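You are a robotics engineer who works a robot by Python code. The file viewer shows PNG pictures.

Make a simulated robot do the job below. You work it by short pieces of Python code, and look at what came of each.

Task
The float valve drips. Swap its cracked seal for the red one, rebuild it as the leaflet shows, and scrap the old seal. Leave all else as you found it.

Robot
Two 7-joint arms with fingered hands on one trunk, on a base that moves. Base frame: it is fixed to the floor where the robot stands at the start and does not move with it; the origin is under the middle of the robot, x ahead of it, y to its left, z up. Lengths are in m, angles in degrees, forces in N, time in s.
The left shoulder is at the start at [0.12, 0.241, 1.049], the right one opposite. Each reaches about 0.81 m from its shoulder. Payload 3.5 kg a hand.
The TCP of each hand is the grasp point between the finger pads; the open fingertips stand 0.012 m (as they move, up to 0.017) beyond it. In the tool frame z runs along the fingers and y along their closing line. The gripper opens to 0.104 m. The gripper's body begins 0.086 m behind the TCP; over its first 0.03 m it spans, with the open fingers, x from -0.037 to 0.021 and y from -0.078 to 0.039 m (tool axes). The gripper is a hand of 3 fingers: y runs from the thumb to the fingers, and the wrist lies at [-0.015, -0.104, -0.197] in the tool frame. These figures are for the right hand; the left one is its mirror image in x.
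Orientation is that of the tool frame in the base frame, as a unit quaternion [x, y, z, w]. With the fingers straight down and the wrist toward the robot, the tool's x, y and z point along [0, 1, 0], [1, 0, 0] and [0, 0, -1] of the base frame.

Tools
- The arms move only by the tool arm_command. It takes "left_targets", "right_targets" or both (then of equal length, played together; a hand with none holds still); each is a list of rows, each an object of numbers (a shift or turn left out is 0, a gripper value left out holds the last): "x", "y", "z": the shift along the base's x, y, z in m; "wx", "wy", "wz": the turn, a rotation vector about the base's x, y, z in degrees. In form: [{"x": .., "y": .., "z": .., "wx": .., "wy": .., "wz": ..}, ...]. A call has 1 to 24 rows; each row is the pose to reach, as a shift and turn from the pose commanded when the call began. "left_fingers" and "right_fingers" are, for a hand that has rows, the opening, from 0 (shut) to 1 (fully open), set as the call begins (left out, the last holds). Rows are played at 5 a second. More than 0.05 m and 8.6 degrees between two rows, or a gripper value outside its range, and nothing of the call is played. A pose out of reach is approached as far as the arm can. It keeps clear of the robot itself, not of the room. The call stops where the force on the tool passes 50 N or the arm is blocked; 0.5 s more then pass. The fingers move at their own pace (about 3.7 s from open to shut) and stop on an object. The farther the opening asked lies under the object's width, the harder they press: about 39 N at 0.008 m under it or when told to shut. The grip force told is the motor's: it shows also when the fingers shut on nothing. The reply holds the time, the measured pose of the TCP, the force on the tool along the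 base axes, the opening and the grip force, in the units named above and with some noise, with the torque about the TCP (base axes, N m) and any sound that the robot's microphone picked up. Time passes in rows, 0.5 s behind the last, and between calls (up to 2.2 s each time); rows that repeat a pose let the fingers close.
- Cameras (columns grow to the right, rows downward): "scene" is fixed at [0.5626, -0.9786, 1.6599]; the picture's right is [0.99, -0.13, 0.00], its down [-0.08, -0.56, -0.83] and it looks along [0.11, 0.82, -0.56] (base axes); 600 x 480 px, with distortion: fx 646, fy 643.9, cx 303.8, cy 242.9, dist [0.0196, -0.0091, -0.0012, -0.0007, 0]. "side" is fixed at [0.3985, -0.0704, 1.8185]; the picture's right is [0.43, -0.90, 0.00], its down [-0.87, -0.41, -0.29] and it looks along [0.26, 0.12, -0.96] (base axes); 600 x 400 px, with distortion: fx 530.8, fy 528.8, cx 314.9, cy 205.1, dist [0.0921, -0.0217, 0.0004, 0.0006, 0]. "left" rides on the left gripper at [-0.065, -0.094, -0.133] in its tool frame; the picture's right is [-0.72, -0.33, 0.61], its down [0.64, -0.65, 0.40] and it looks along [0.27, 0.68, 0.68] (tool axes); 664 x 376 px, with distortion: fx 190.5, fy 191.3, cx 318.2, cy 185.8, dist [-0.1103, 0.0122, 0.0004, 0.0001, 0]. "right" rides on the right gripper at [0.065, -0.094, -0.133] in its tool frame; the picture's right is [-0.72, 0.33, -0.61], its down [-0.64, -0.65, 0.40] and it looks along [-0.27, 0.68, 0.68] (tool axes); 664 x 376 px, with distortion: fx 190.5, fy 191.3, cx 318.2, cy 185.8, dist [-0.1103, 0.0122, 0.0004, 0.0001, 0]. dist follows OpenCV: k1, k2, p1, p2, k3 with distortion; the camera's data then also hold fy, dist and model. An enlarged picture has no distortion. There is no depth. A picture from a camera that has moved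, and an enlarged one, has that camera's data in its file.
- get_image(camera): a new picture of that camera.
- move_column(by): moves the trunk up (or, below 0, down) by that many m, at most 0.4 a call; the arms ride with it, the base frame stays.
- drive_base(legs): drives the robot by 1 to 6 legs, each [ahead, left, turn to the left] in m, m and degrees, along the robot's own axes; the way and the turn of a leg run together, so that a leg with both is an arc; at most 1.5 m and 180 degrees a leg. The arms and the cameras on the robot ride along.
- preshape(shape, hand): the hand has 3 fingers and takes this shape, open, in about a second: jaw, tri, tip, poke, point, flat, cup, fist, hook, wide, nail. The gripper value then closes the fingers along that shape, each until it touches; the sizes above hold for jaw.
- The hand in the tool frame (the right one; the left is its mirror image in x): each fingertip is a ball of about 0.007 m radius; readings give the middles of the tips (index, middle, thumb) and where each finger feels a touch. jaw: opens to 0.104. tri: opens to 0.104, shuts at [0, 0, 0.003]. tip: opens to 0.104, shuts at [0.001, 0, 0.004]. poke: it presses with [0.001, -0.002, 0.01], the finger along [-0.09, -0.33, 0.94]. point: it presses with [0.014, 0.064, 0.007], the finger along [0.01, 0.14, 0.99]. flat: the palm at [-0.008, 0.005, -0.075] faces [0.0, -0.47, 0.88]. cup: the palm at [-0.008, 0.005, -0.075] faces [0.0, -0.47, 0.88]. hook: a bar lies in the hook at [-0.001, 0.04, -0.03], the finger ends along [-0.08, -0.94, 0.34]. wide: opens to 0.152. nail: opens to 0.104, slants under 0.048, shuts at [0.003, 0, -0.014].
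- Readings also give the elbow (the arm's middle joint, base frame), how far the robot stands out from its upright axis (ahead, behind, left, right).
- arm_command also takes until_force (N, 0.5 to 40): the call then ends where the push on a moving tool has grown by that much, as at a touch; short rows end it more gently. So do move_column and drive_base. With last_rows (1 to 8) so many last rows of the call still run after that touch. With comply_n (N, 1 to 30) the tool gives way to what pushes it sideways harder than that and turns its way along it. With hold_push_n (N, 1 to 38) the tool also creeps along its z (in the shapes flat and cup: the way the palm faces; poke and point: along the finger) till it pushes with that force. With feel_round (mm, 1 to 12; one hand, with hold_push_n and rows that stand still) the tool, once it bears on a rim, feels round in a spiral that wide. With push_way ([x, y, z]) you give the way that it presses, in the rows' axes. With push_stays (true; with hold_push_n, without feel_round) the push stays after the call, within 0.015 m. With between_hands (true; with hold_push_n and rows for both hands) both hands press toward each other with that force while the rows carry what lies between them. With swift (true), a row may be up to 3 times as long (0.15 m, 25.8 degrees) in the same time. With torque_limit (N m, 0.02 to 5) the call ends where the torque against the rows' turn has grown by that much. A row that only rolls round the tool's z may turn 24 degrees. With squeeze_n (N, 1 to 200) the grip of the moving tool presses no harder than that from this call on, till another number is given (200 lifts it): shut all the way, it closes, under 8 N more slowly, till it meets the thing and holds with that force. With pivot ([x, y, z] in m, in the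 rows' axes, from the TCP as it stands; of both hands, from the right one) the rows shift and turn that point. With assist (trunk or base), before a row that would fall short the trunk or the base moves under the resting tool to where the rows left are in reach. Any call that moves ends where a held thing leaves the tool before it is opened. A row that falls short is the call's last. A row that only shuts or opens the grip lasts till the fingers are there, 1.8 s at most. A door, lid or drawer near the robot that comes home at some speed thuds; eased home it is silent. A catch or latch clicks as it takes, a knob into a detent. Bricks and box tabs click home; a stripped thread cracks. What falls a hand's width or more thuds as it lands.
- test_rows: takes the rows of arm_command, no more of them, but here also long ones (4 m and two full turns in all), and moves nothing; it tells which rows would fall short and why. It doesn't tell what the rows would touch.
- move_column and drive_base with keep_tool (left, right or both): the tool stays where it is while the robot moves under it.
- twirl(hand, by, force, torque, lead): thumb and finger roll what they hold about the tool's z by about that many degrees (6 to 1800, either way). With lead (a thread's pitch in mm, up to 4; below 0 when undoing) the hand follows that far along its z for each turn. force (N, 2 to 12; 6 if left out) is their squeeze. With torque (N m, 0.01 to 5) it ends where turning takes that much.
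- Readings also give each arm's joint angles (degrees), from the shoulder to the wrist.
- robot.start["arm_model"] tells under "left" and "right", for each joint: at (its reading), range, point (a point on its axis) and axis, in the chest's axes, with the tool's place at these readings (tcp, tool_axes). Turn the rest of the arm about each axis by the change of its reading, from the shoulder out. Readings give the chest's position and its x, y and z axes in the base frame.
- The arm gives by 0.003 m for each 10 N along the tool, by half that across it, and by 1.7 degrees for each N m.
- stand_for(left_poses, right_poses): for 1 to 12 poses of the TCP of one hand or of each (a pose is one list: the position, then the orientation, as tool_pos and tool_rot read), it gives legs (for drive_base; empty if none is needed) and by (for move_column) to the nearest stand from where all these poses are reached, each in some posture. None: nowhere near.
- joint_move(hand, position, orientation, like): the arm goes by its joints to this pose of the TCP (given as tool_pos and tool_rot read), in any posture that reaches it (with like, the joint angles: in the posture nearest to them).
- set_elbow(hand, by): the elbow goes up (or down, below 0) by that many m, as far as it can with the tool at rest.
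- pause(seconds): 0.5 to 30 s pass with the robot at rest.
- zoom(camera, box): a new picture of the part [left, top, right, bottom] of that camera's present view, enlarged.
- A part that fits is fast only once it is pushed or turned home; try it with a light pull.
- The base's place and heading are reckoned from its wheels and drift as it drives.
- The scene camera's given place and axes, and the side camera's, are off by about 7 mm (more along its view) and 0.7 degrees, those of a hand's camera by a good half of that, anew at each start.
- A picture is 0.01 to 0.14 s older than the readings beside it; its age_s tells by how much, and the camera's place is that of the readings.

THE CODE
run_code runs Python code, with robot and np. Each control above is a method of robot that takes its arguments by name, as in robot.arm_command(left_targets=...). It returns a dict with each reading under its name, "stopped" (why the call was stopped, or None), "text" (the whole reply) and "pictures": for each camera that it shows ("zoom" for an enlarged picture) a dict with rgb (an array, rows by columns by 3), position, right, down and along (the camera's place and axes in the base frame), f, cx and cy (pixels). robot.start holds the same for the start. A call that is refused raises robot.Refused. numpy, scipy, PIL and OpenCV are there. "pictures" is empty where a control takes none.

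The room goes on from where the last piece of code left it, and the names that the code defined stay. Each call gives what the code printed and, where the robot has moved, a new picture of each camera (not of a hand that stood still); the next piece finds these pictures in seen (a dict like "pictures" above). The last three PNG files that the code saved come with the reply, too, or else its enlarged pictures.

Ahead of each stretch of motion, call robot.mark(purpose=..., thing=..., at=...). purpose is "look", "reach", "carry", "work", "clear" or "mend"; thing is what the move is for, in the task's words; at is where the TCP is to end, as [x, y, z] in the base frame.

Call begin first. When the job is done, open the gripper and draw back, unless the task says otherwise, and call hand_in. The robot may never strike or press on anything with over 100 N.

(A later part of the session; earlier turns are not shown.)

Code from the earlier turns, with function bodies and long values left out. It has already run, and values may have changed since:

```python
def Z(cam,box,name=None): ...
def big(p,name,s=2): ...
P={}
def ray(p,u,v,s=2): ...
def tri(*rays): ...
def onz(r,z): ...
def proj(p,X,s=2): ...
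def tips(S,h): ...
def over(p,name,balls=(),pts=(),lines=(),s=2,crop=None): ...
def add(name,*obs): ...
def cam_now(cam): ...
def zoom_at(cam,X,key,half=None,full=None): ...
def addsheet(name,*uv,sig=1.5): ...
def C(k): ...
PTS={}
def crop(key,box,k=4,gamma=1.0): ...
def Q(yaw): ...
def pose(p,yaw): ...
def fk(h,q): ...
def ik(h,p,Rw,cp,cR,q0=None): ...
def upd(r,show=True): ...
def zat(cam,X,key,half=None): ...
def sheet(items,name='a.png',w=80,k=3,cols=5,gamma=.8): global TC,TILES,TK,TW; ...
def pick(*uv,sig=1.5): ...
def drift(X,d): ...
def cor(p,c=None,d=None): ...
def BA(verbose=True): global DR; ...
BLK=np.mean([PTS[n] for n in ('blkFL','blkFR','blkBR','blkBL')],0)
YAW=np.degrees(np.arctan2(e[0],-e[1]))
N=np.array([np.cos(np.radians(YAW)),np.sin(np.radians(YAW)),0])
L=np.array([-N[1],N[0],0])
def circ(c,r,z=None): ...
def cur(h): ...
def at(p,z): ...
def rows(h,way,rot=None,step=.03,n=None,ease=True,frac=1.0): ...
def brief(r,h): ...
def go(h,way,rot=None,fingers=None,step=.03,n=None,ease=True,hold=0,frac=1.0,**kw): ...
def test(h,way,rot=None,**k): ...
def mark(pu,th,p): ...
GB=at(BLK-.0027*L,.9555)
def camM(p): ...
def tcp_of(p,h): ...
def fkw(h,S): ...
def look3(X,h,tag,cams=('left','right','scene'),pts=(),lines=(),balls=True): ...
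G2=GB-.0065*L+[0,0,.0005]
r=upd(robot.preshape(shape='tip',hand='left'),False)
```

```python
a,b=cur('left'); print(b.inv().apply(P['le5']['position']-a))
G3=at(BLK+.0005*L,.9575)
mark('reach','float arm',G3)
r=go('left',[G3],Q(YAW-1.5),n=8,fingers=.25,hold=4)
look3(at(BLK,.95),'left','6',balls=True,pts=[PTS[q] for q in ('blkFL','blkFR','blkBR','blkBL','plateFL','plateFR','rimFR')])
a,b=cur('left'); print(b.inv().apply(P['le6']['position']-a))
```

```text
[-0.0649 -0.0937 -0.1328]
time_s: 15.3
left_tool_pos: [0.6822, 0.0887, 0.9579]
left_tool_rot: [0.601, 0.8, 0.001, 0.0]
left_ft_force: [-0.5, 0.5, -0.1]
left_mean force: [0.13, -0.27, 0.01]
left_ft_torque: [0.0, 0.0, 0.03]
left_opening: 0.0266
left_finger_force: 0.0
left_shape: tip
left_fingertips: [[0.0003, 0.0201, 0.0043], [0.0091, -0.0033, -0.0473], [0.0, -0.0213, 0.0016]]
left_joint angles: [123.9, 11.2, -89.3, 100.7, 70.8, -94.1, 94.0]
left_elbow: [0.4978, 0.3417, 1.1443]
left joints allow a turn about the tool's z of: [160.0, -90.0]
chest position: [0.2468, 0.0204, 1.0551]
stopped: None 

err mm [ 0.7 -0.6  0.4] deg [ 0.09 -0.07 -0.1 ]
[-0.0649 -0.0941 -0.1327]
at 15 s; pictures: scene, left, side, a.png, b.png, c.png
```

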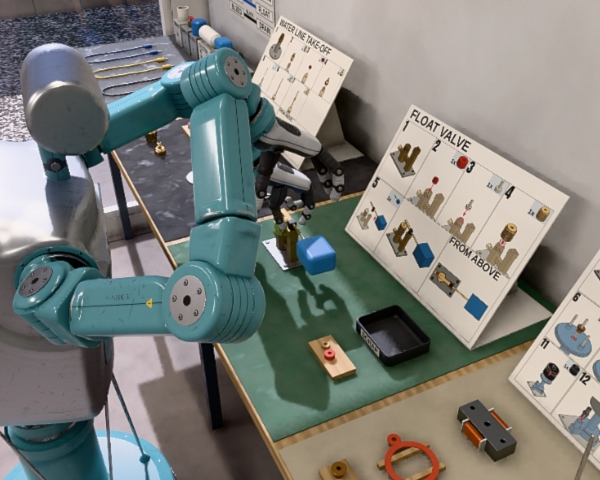

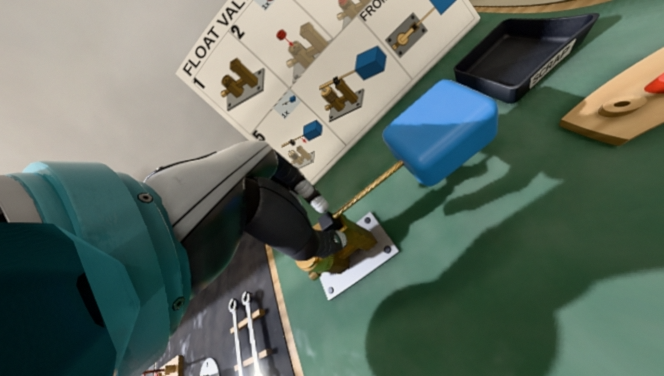

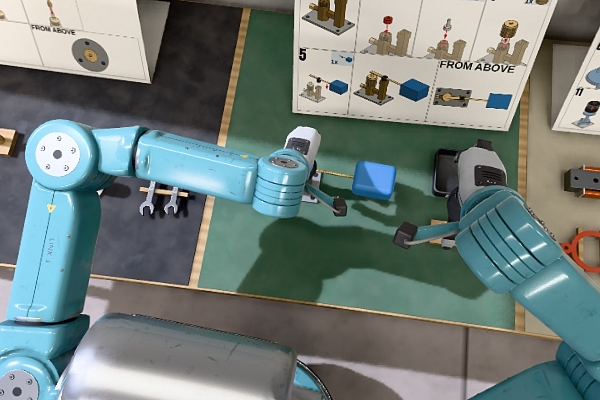

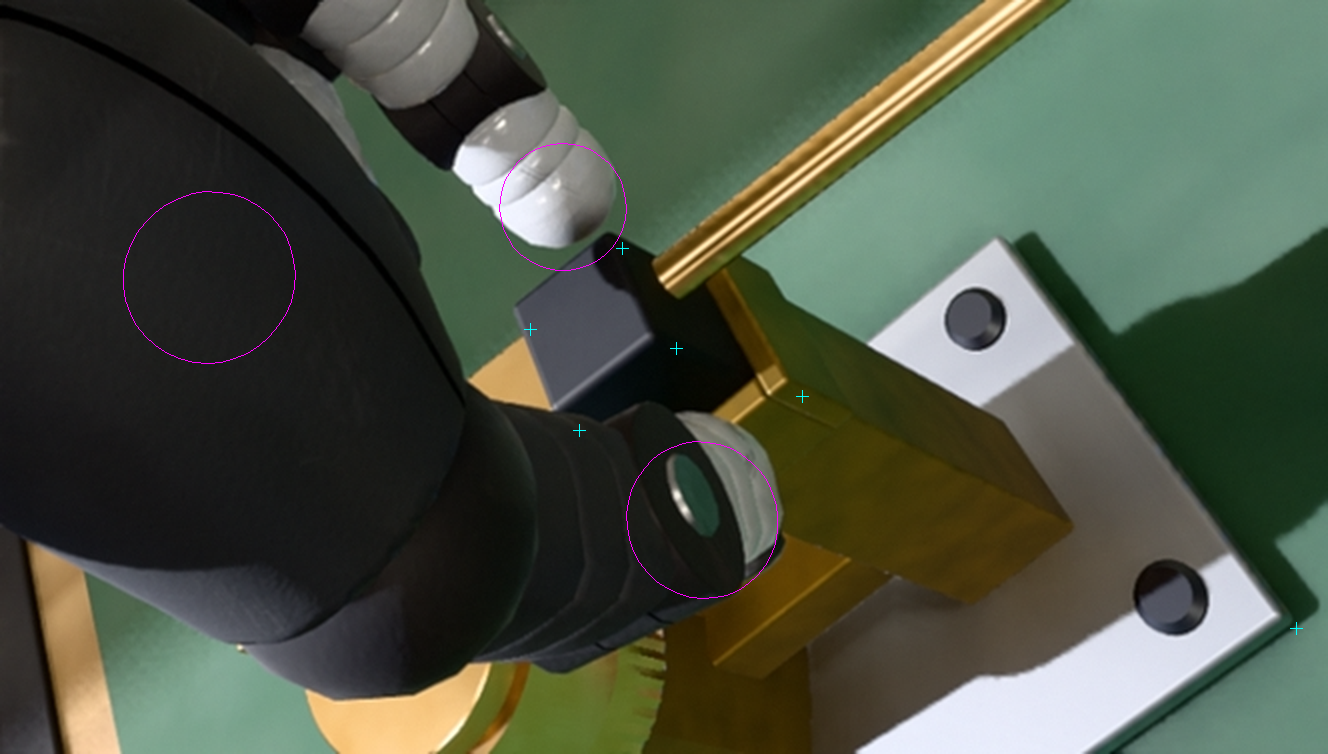

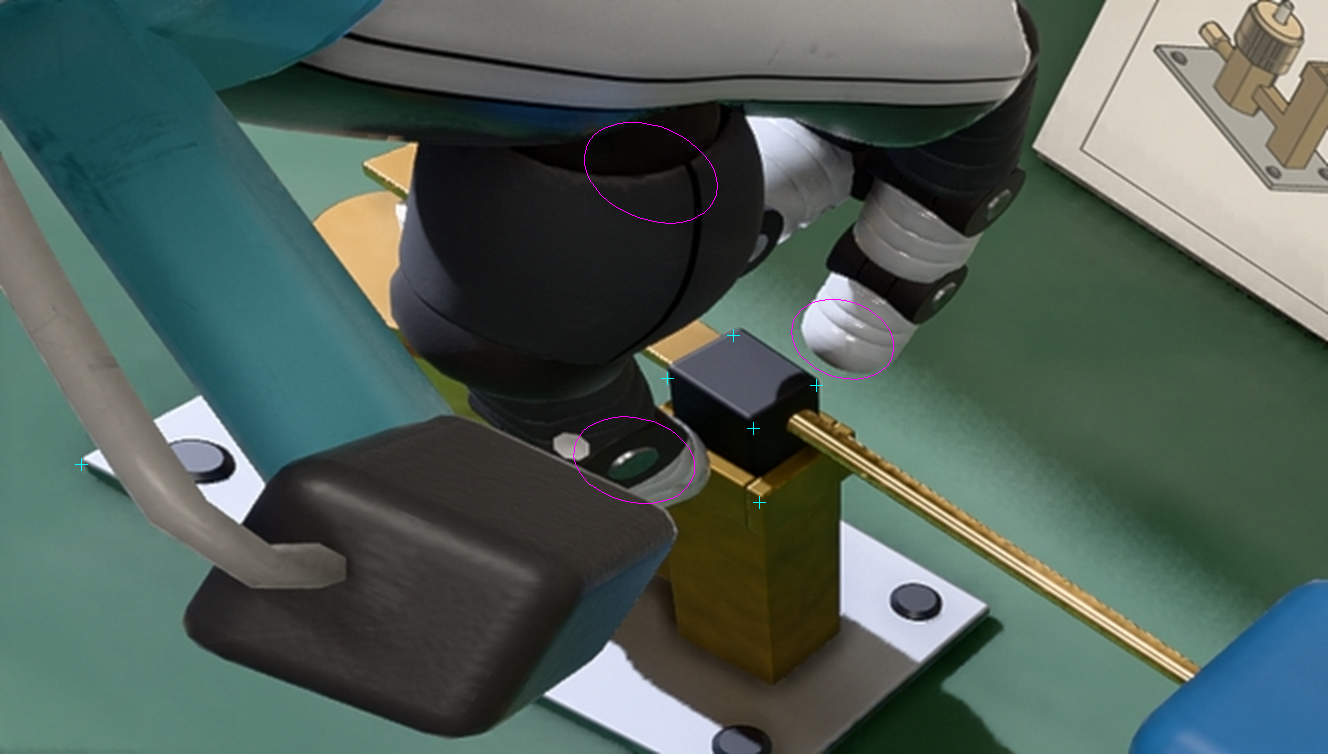

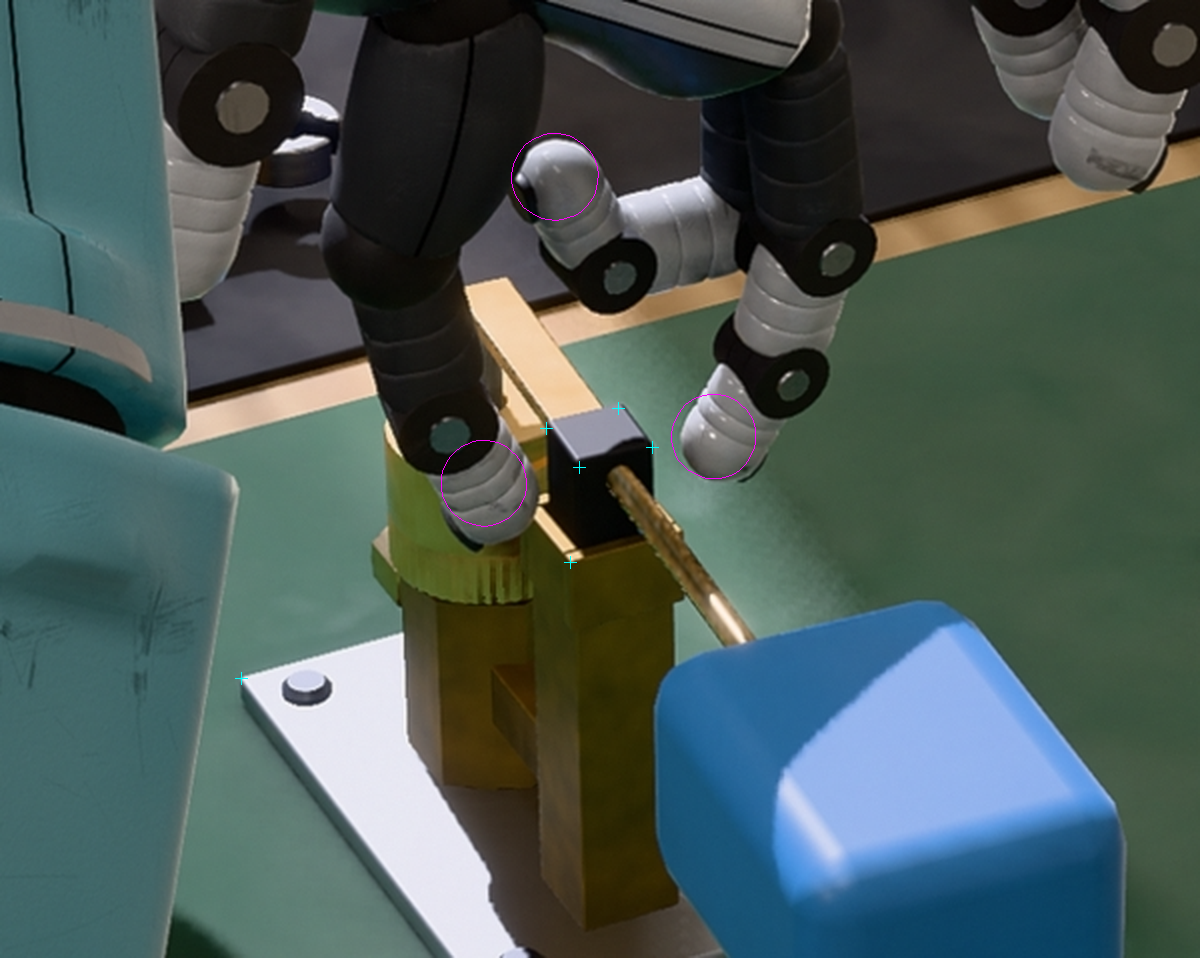

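```python
G3=G3+.0012*L-.0004*N
mark('work','float arm',G3+[0,0,.025])
r=go('left',[G3],n=2,hold=5,fingers=0,squeeze_n=12)
look3(at(BLK,.95),'left','7',balls=False)
```

```text
time_s: 17.9
left_tool_pos: [0.6808, 0.0908, 0.9574]
left_tool_rot: [0.601, 0.8, 0.002, 0.001]
left_ft_force: [1.3, -1.1, -0.1]
left_mean force: [1.31, -2.12, -0.16]
left_ft_torque: [0.01, -0.03, 0.03]
left_opening: 0.011
left_finger_force: 12.2
left_shape: tip
left_fingertips: [[-0.0006, 0.0112, 0.004], [0.0096, -0.0028, -0.0584], [-0.0002, -0.0114, 0.004]]
left_touch: [[-0.0012, 0.0068, 0.0048], -, [0.0008, -0.0069, 0.0036]]
left_joint angles: [123.9, 11.6, -89.3, 101.4, 70.7, -94.2, 94.3]
left_elbow: [0.4986, 0.3448, 1.1433]
left joints allow a turn about the tool's z of: [160.0, -90.0]
chest position: [0.247, 0.0202, 1.0551]
stopped: None 

err mm [ 0.1  0.5 -0.1] deg [ 0.11 -0.23 -0.1 ]
at 18 s; pictures: scene, left, side, a.png, b.png, c.png
```

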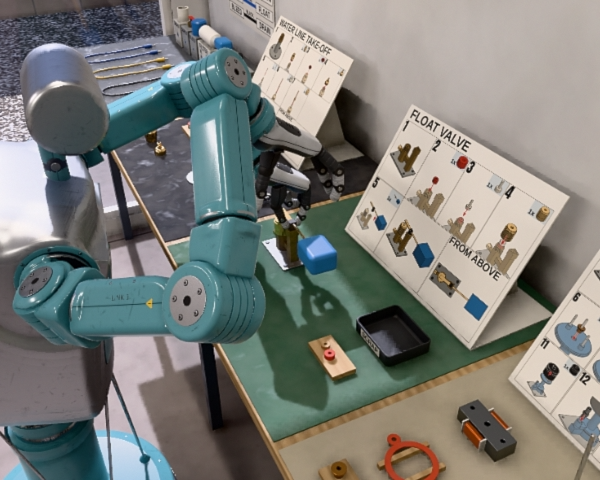

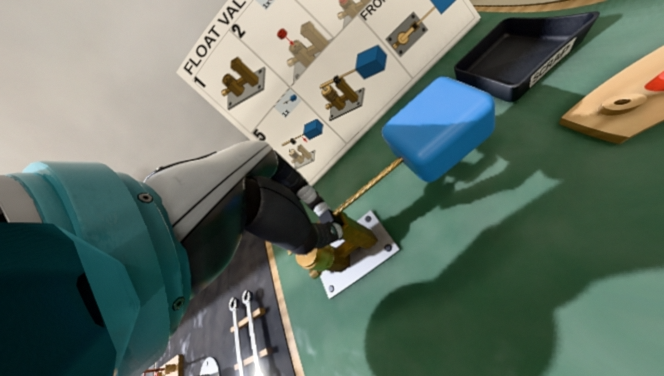

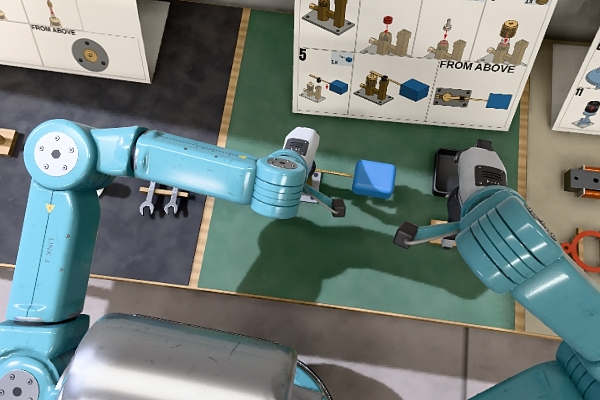

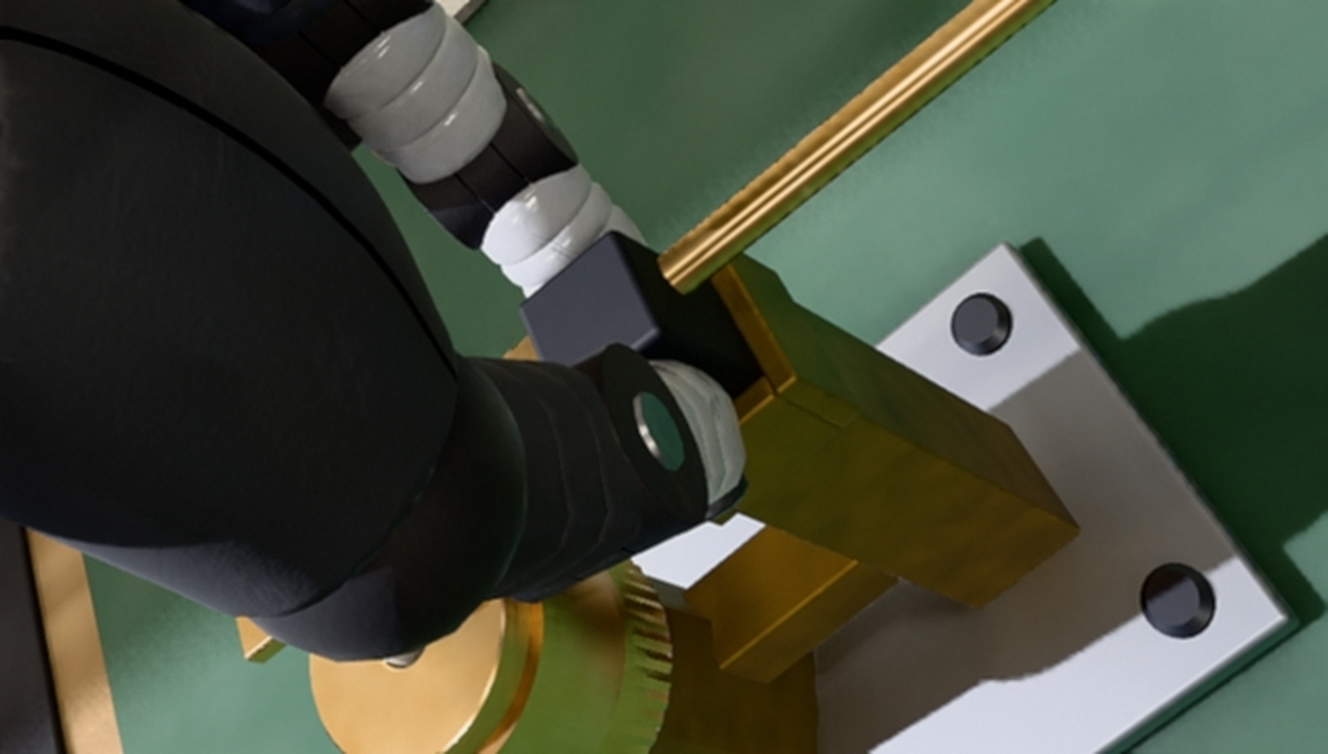

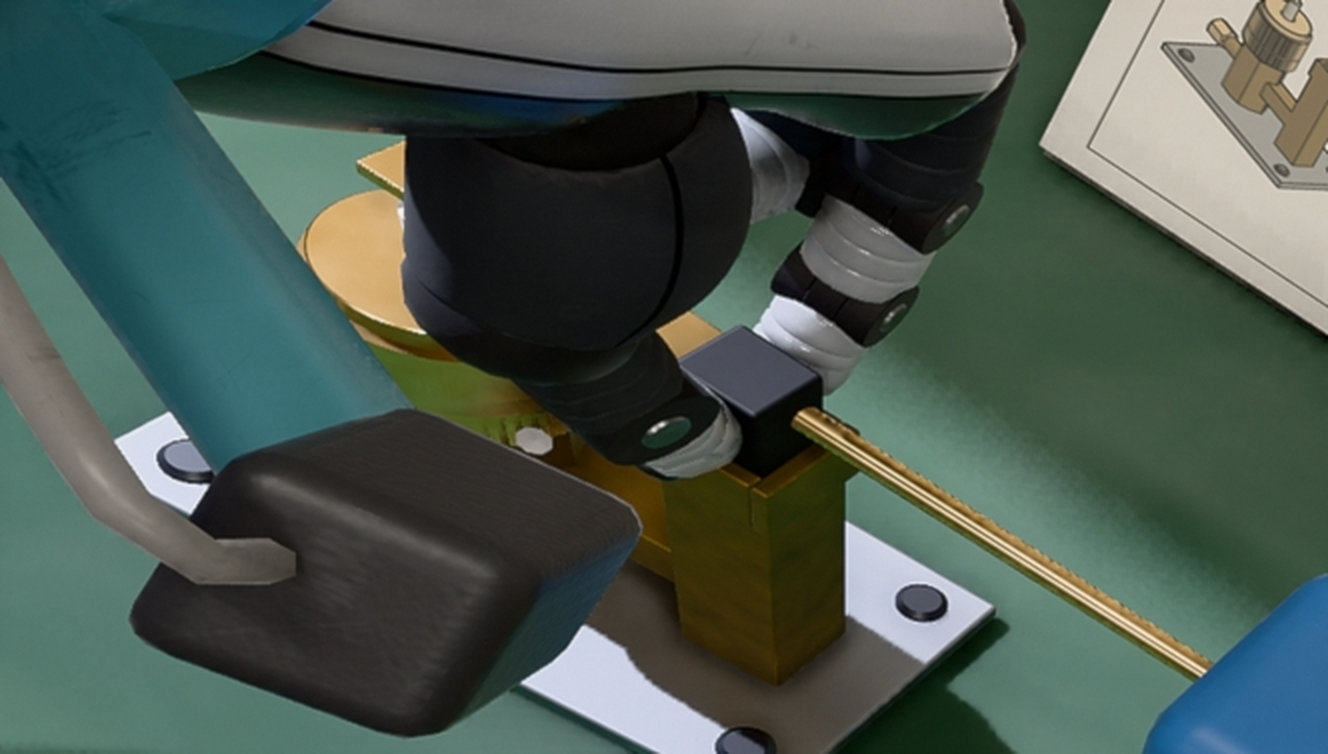

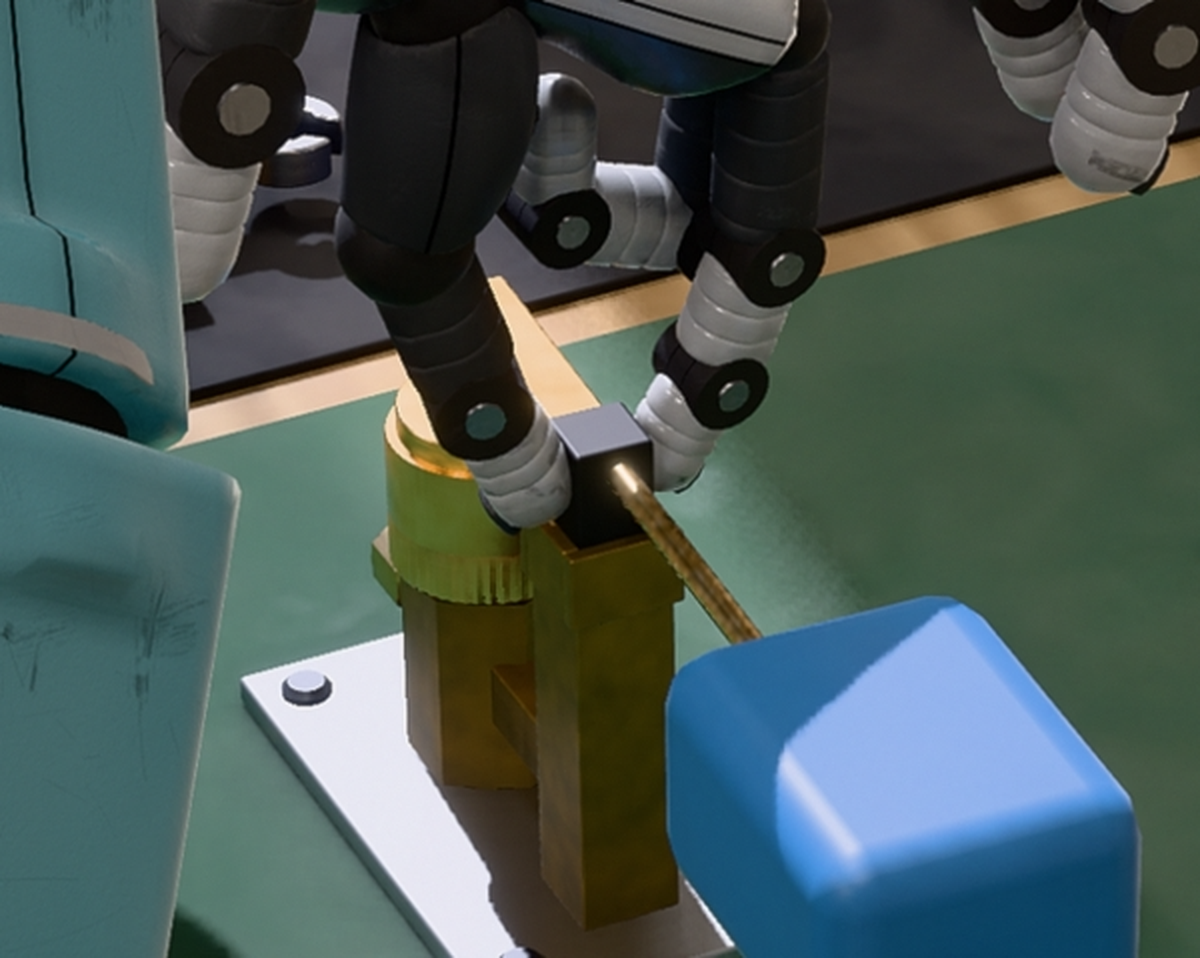

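```python
G3=G3-.001*L
r=go('left',[G3+[0,0,.002],G3+[0,0,.02]],n=7,squeeze_n=14)
look3(at(BLK,.95),'left','8',balls=False)
```

```text
time_s: 19.6
left_tool_pos: [0.6796, 0.0897, 0.9781]
left_tool_rot: [0.601, 0.8, 0.002, 0.0]
left_ft_force: [1.0, -0.4, -0.7]
left_ft_torque: [0.06, -0.01, 0.01]
left_opening: 0.0108
left_finger_force: 14.0
left_shape: tip
left_fingertips: [[-0.0021, 0.01, 0.0044], [0.0096, -0.0028, -0.0584], [-0.0007, -0.0119, 0.003]]
left_touch: [[-0.001, 0.0066, 0.0045], -, [-0.0013, -0.0069, 0.0031]]
left_joint angles: [125.6, 11.1, -87.5, 99.5, 72.6, -95.6, 92.3]
left_elbow: [0.4964, 0.3439, 1.1502]
left joints allow a turn about the tool's z of: [160.0, -90.0]
chest position: [0.2468, 0.0204, 1.0551]
stopped: None 

err mm [-1.4  0.4  0.6] deg [ 0.18 -0.14 -0.1 ]
at 20 s; pictures: scene, left, side, a.png, b.png, c.png
```

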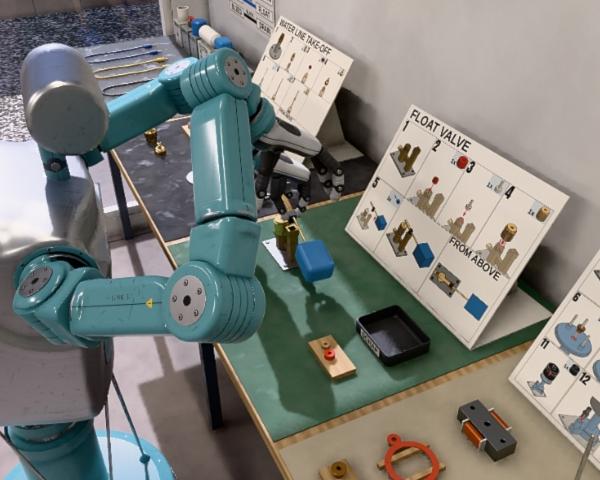

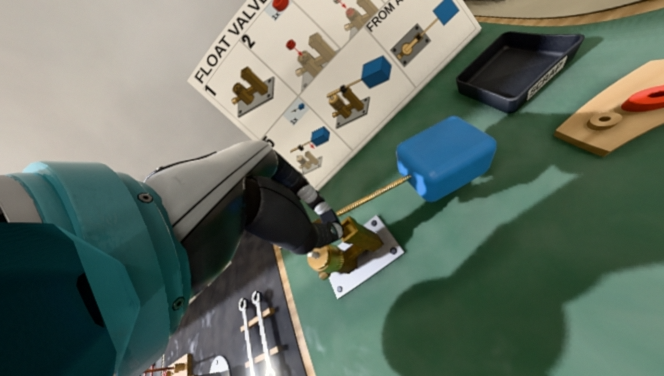

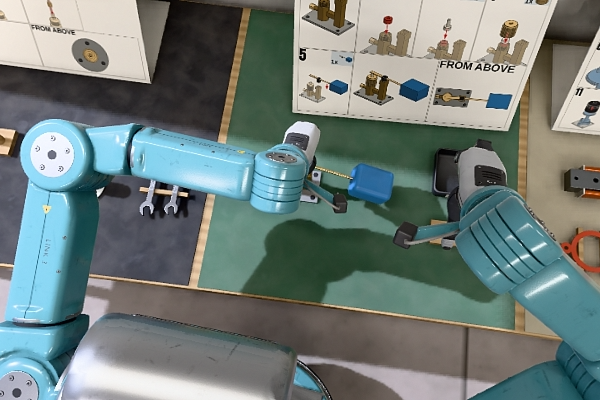

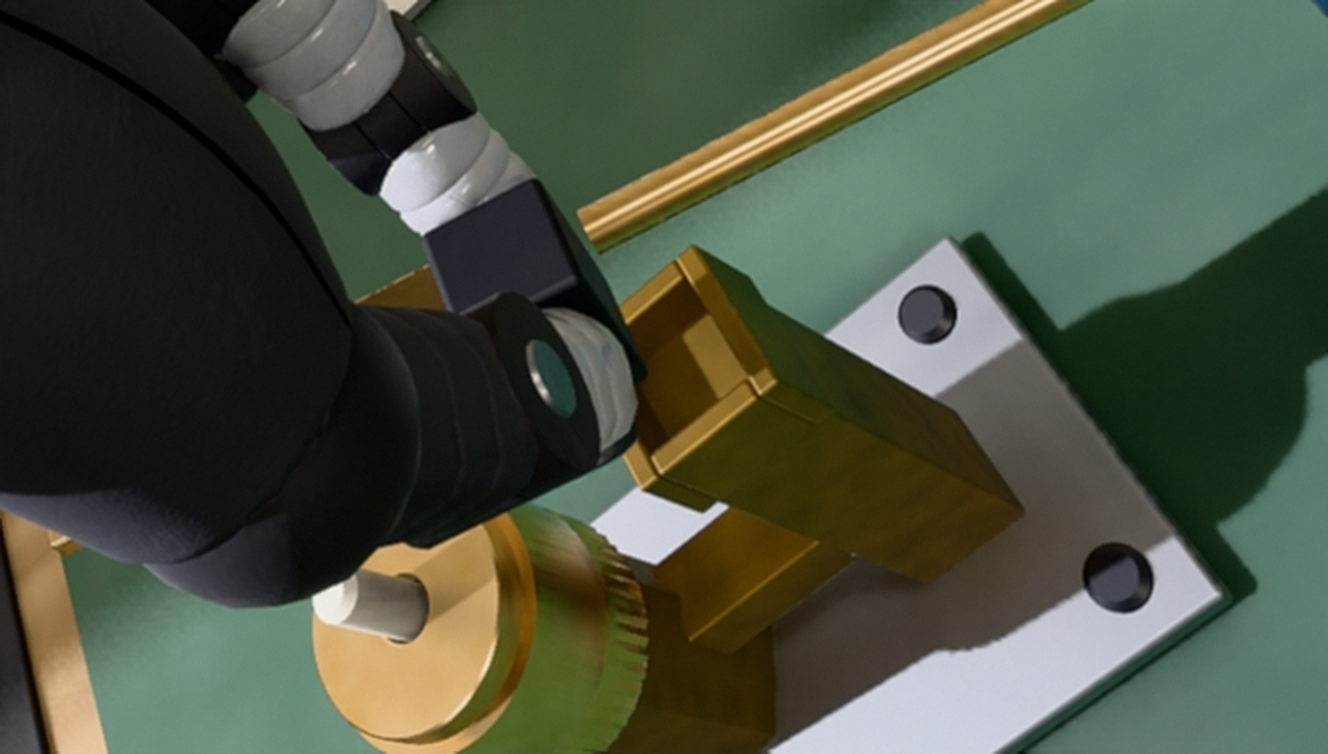

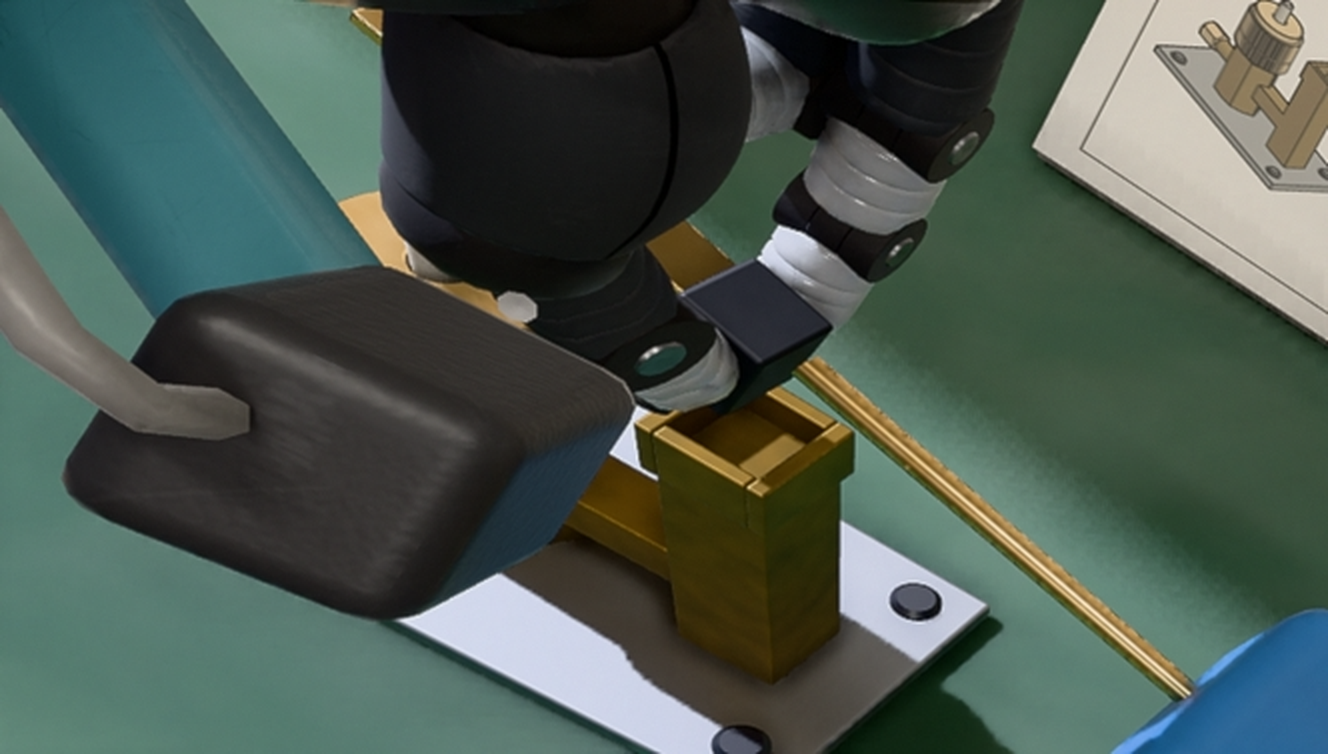

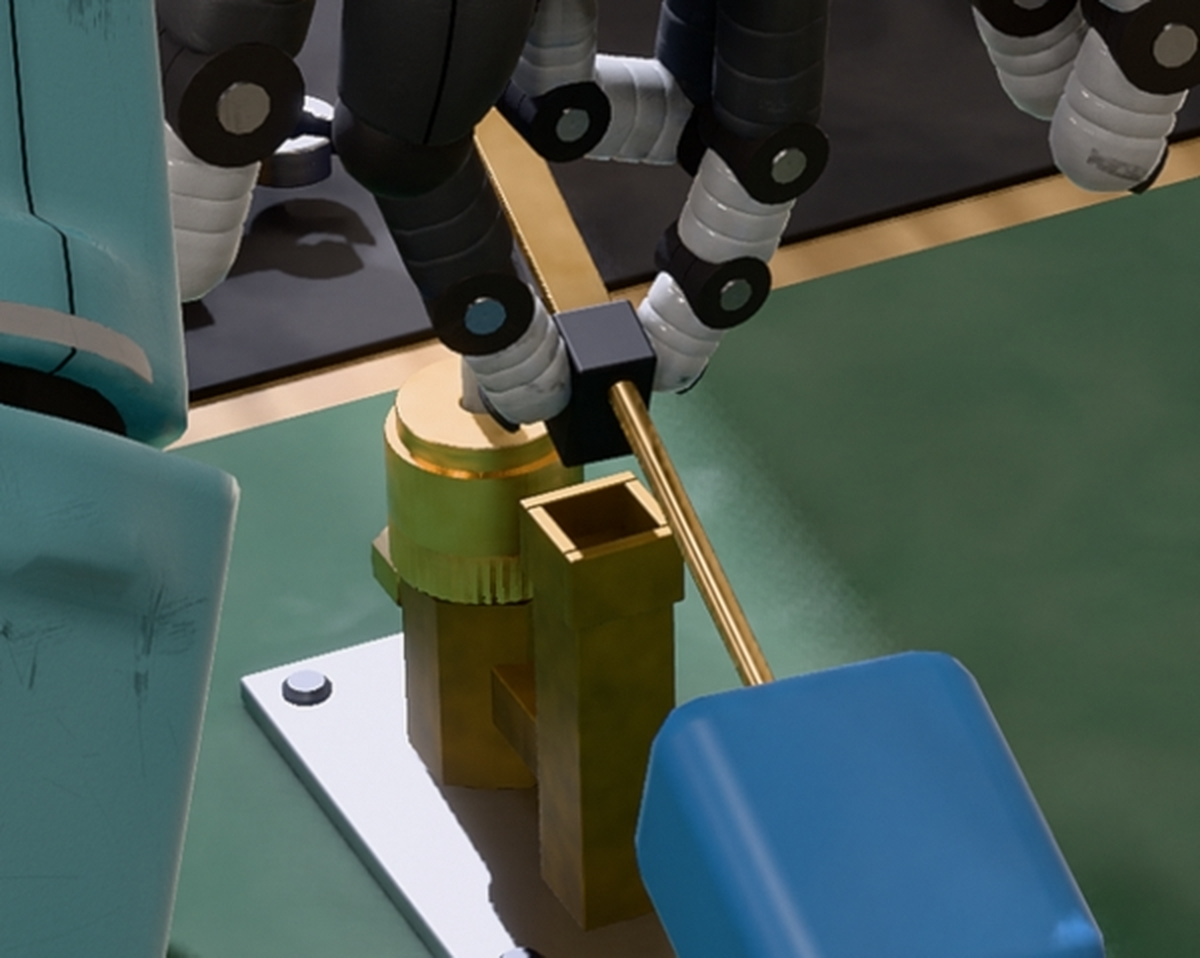

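```python
a=tri(ray(C('ri8'),1186,692),ray(C('sc8'),760,692)); print(a)
print(tri(ray(C('ri8'),760,365),ray(C('sc8'),578,369),ray(C('le8'),580,279)),tri(ray(C('ri8'),834,327),ray(C('sc8'),655,356),ray(C('le8'),538,179)),tri(ray(C('ri8'),756,260),ray(C('sc8'),628,300),ray(C('le8'),423,236)))
FL=at(BLK-.12*L,.92)
zat('right',FL,'rf',60); zat('scene',FL,'sf'); zat('side',FL,'tf')
big(P['rf'],'a.png');big(P['sf'],'b.png');big(P['tf'],'c.png')
print(robot.get_image(camera='left')['text'],robot.get_image(camera='left')['taken'])
```

```text
(array([0.6967, 0.0063, 0.9637]), [0.0003, 0.0003])
(array([0.6777, 0.0782, 0.9802]), [0.0001, 0.0005, 0.0006]) (array([0.6907, 0.0814, 0.9793]), [0.0003, 0.0005, 0.0003]) (array([0.688 , 0.0939, 0.9827]), [0.0002, 0.0006, 0.0006])
taken
at 20 s; pictures: a.png, b.png, c.png
```

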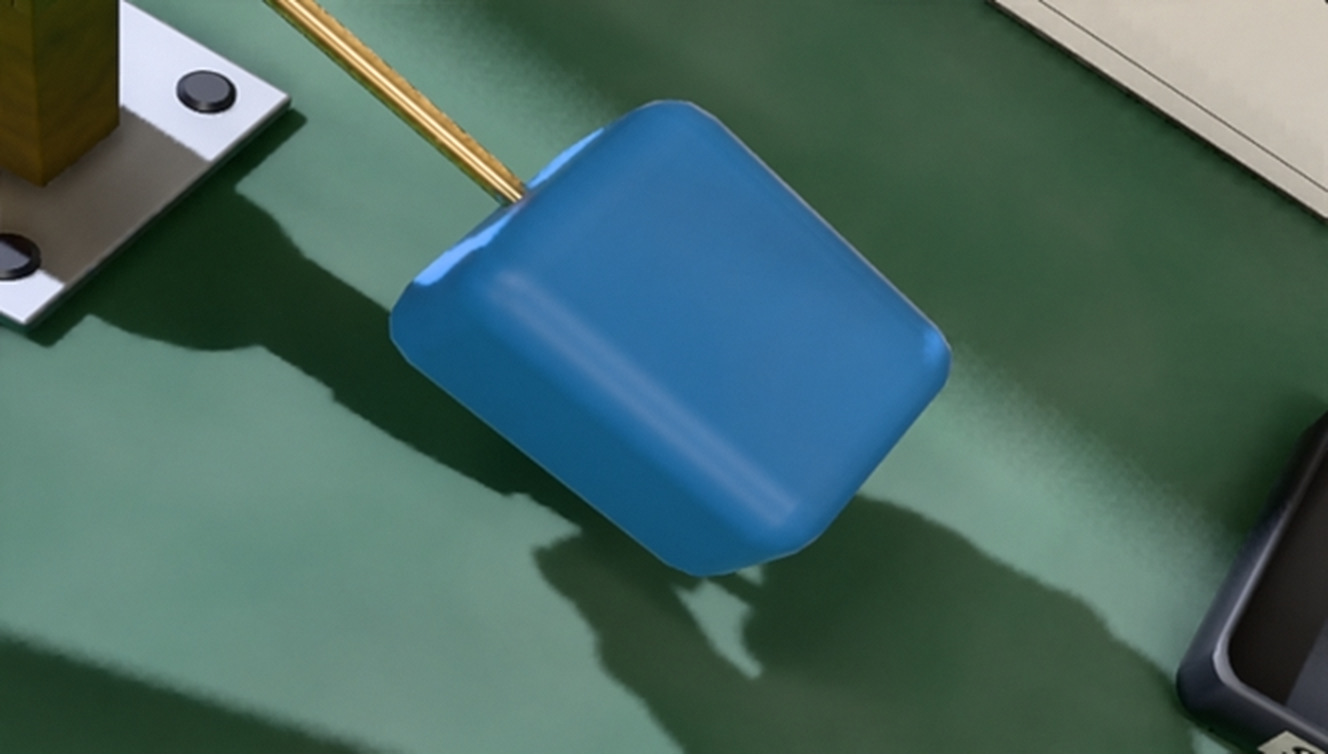

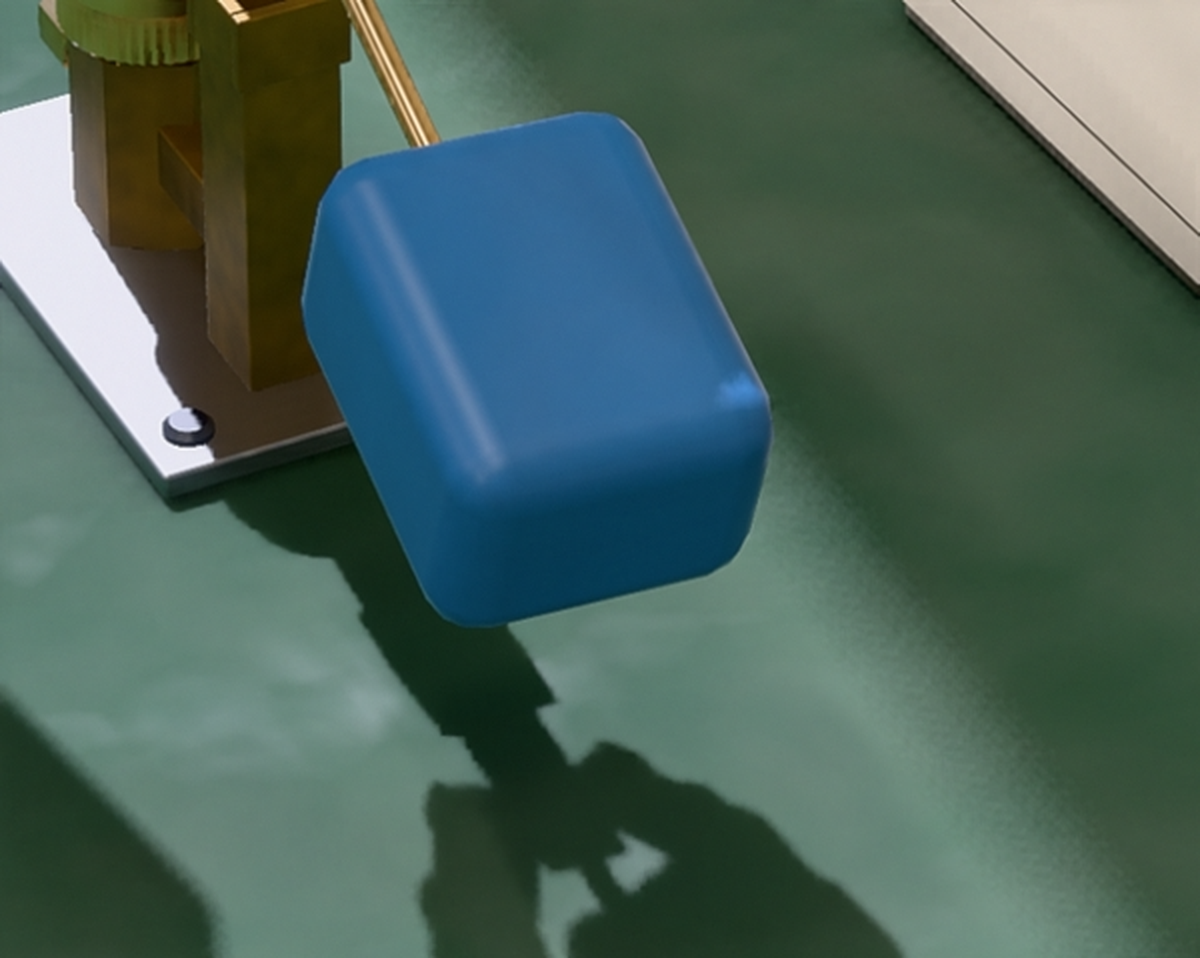

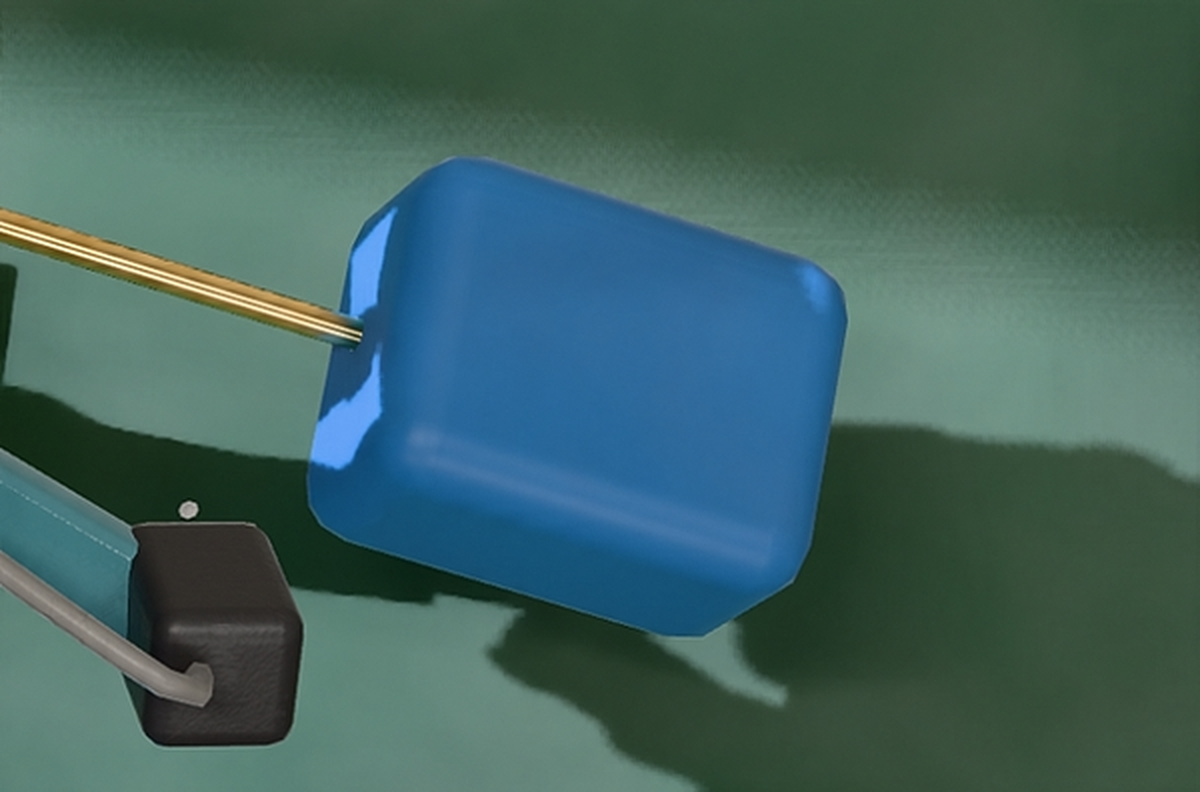

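```python
PA=at(G3-.11*N+.012*L,.883)
mark('carry','float arm',PA)
r=go('left',[at(G3-.05*N,.977),at(G3-.1*N,.962),at(G3-.11*N,.945),at(G3-.11*N+.007*L,.925),at(G3-.11*N+.012*L,.902)],Q(YAW+2),n=16,frac=.6)
zat('scene',at(PA-.07*L,.89),'sf',70); big(P['sf'],'a.png')
```

```text
time_s: 23.3
left_tool_pos: [0.5732, 0.0689, 0.9026]
left_tool_rot: [0.577, 0.817, 0.0, -0.002]
left_ft_force: [-0.6, -0.3, 0.4]
left_ft_torque: [0.03, 0.0, 0.0]
left_opening: 0.0108
left_finger_force: 14.4
left_shape: tip
left_fingertips: [[-0.0021, 0.01, 0.0044], [0.0096, -0.0028, -0.0584], [0.0006, -0.0121, 0.0027]]
left_touch: [[-0.0011, 0.0072, 0.0032], -, [-0.001, -0.0071, 0.0038]]
left_joint angles: [129.4, 6.8, -96.7, 122.3, 77.0, -95.2, 123.7]
left_elbow: [0.4986, 0.3181, 1.1645]
left joints allow a turn about the tool's z of: [270.0, -100.0]
chest position: [0.2461, 0.0216, 1.0555]
stopped: None 

err mm [0.6 1.7 0.6] deg [ 0.13  0.19 -0.23]
at 23 s; pictures: scene, left, side, a.png
```

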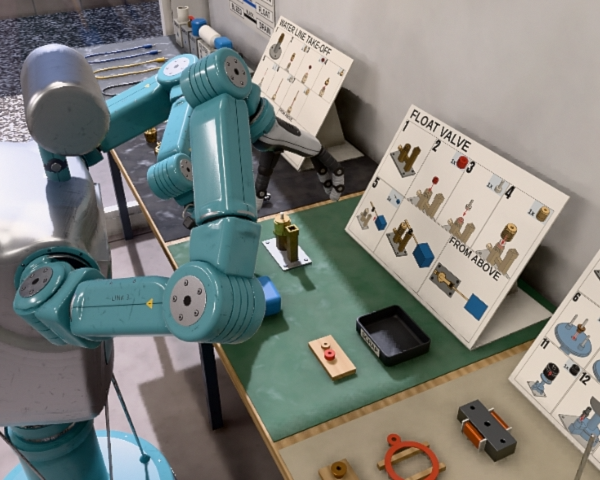

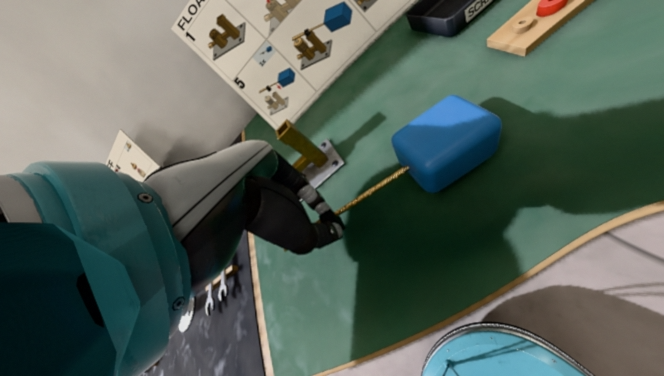

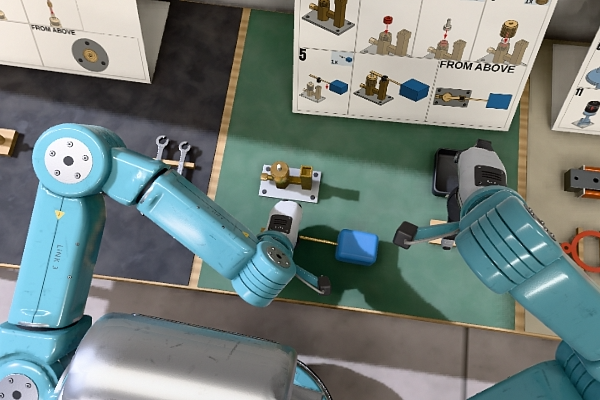

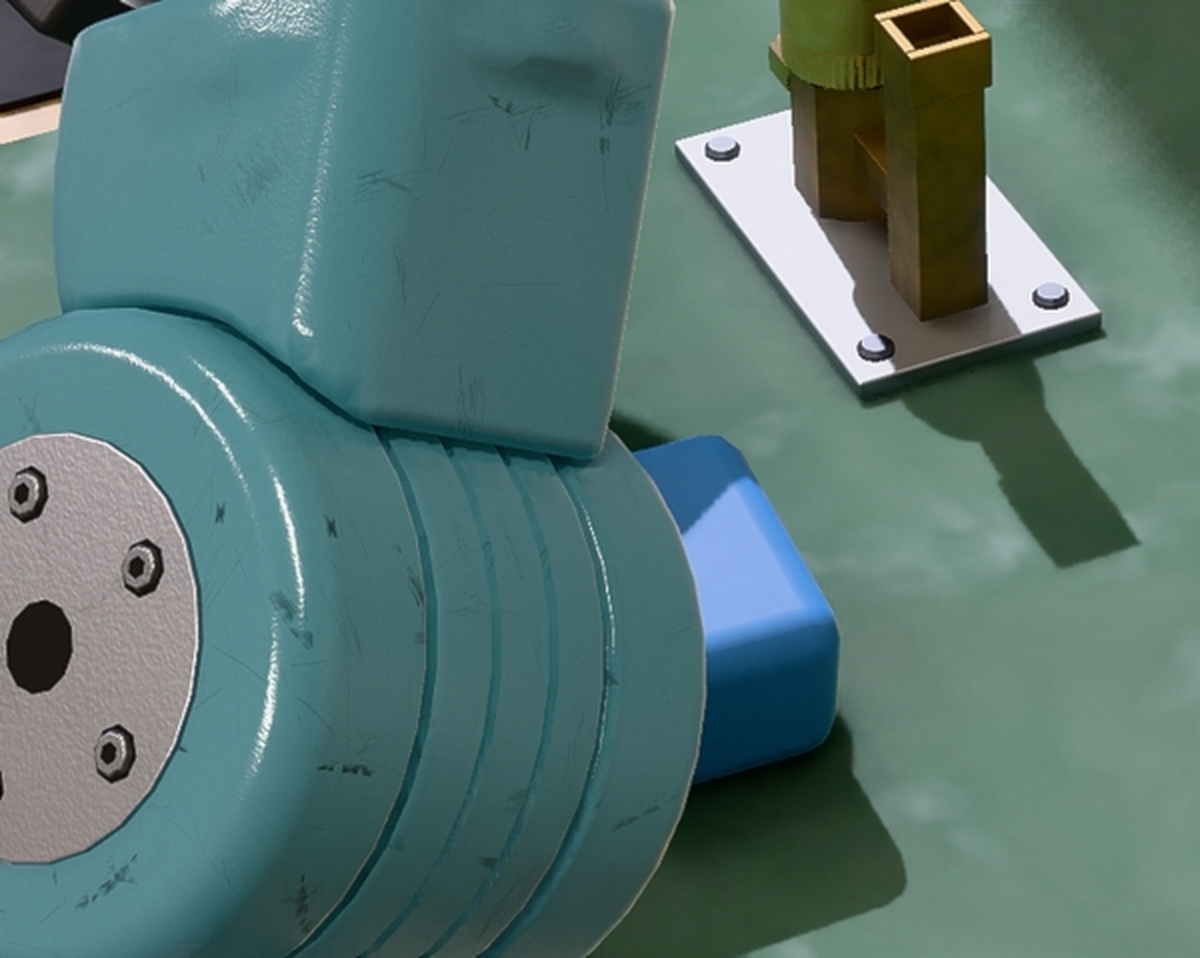

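```python
r=go('left',[at(PA,.880)],n=6,ease=False,until_force=3)
zat('left',at(PA-.06*L,.89),'lf',110); big(P['lf'],'a.png')
zat('right',at(PA-.06*L,.89),'rf',90); big(P['rf'],'b.png')
```

```text
time_s: 25.3
left_tool_pos: [0.5728, 0.068, 0.8824]
left_tool_rot: [0.577, 0.817, -0.001, -0.002]
left_ft_force: [-0.5, -0.6, 0.4]
left_ft_torque: [0.0, -0.04, -0.02]
left_opening: 0.011
left_finger_force: 14.2
left_shape: tip
left_fingertips: [[-0.0006, 0.011, 0.0031], [0.0096, -0.0028, -0.0584], [-0.0004, -0.0127, 0.0033]]
left_touch: [[-0.0014, 0.0061, 0.0033], -, [-0.0006, -0.0066, 0.0035]]
left_joint angles: [127.2, 6.0, -99.1, 122.9, 73.9, -94.5, 125.5]
left_elbow: [0.502, 0.3168, 1.1539]
left joints allow a turn about the tool's z of: [270.0, -90.0]
chest position: [0.2461, 0.0216, 1.0555]
stopped in row 6 (left hand): the force on the tool changed by as much as was asked; the commanded pose now lies on the row's line, as far along as the tool got
stopped: stopped in row 6 (left hand): the force on the tool changed by as much as was asked; the commanded pose now lies on the row's line, as far along as the tool got 

err mm [0.2 0.8 2.4] deg [ 0.04  0.25 -0.23]
at 25 s; pictures: scene, left, side, a.png, b.png
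```

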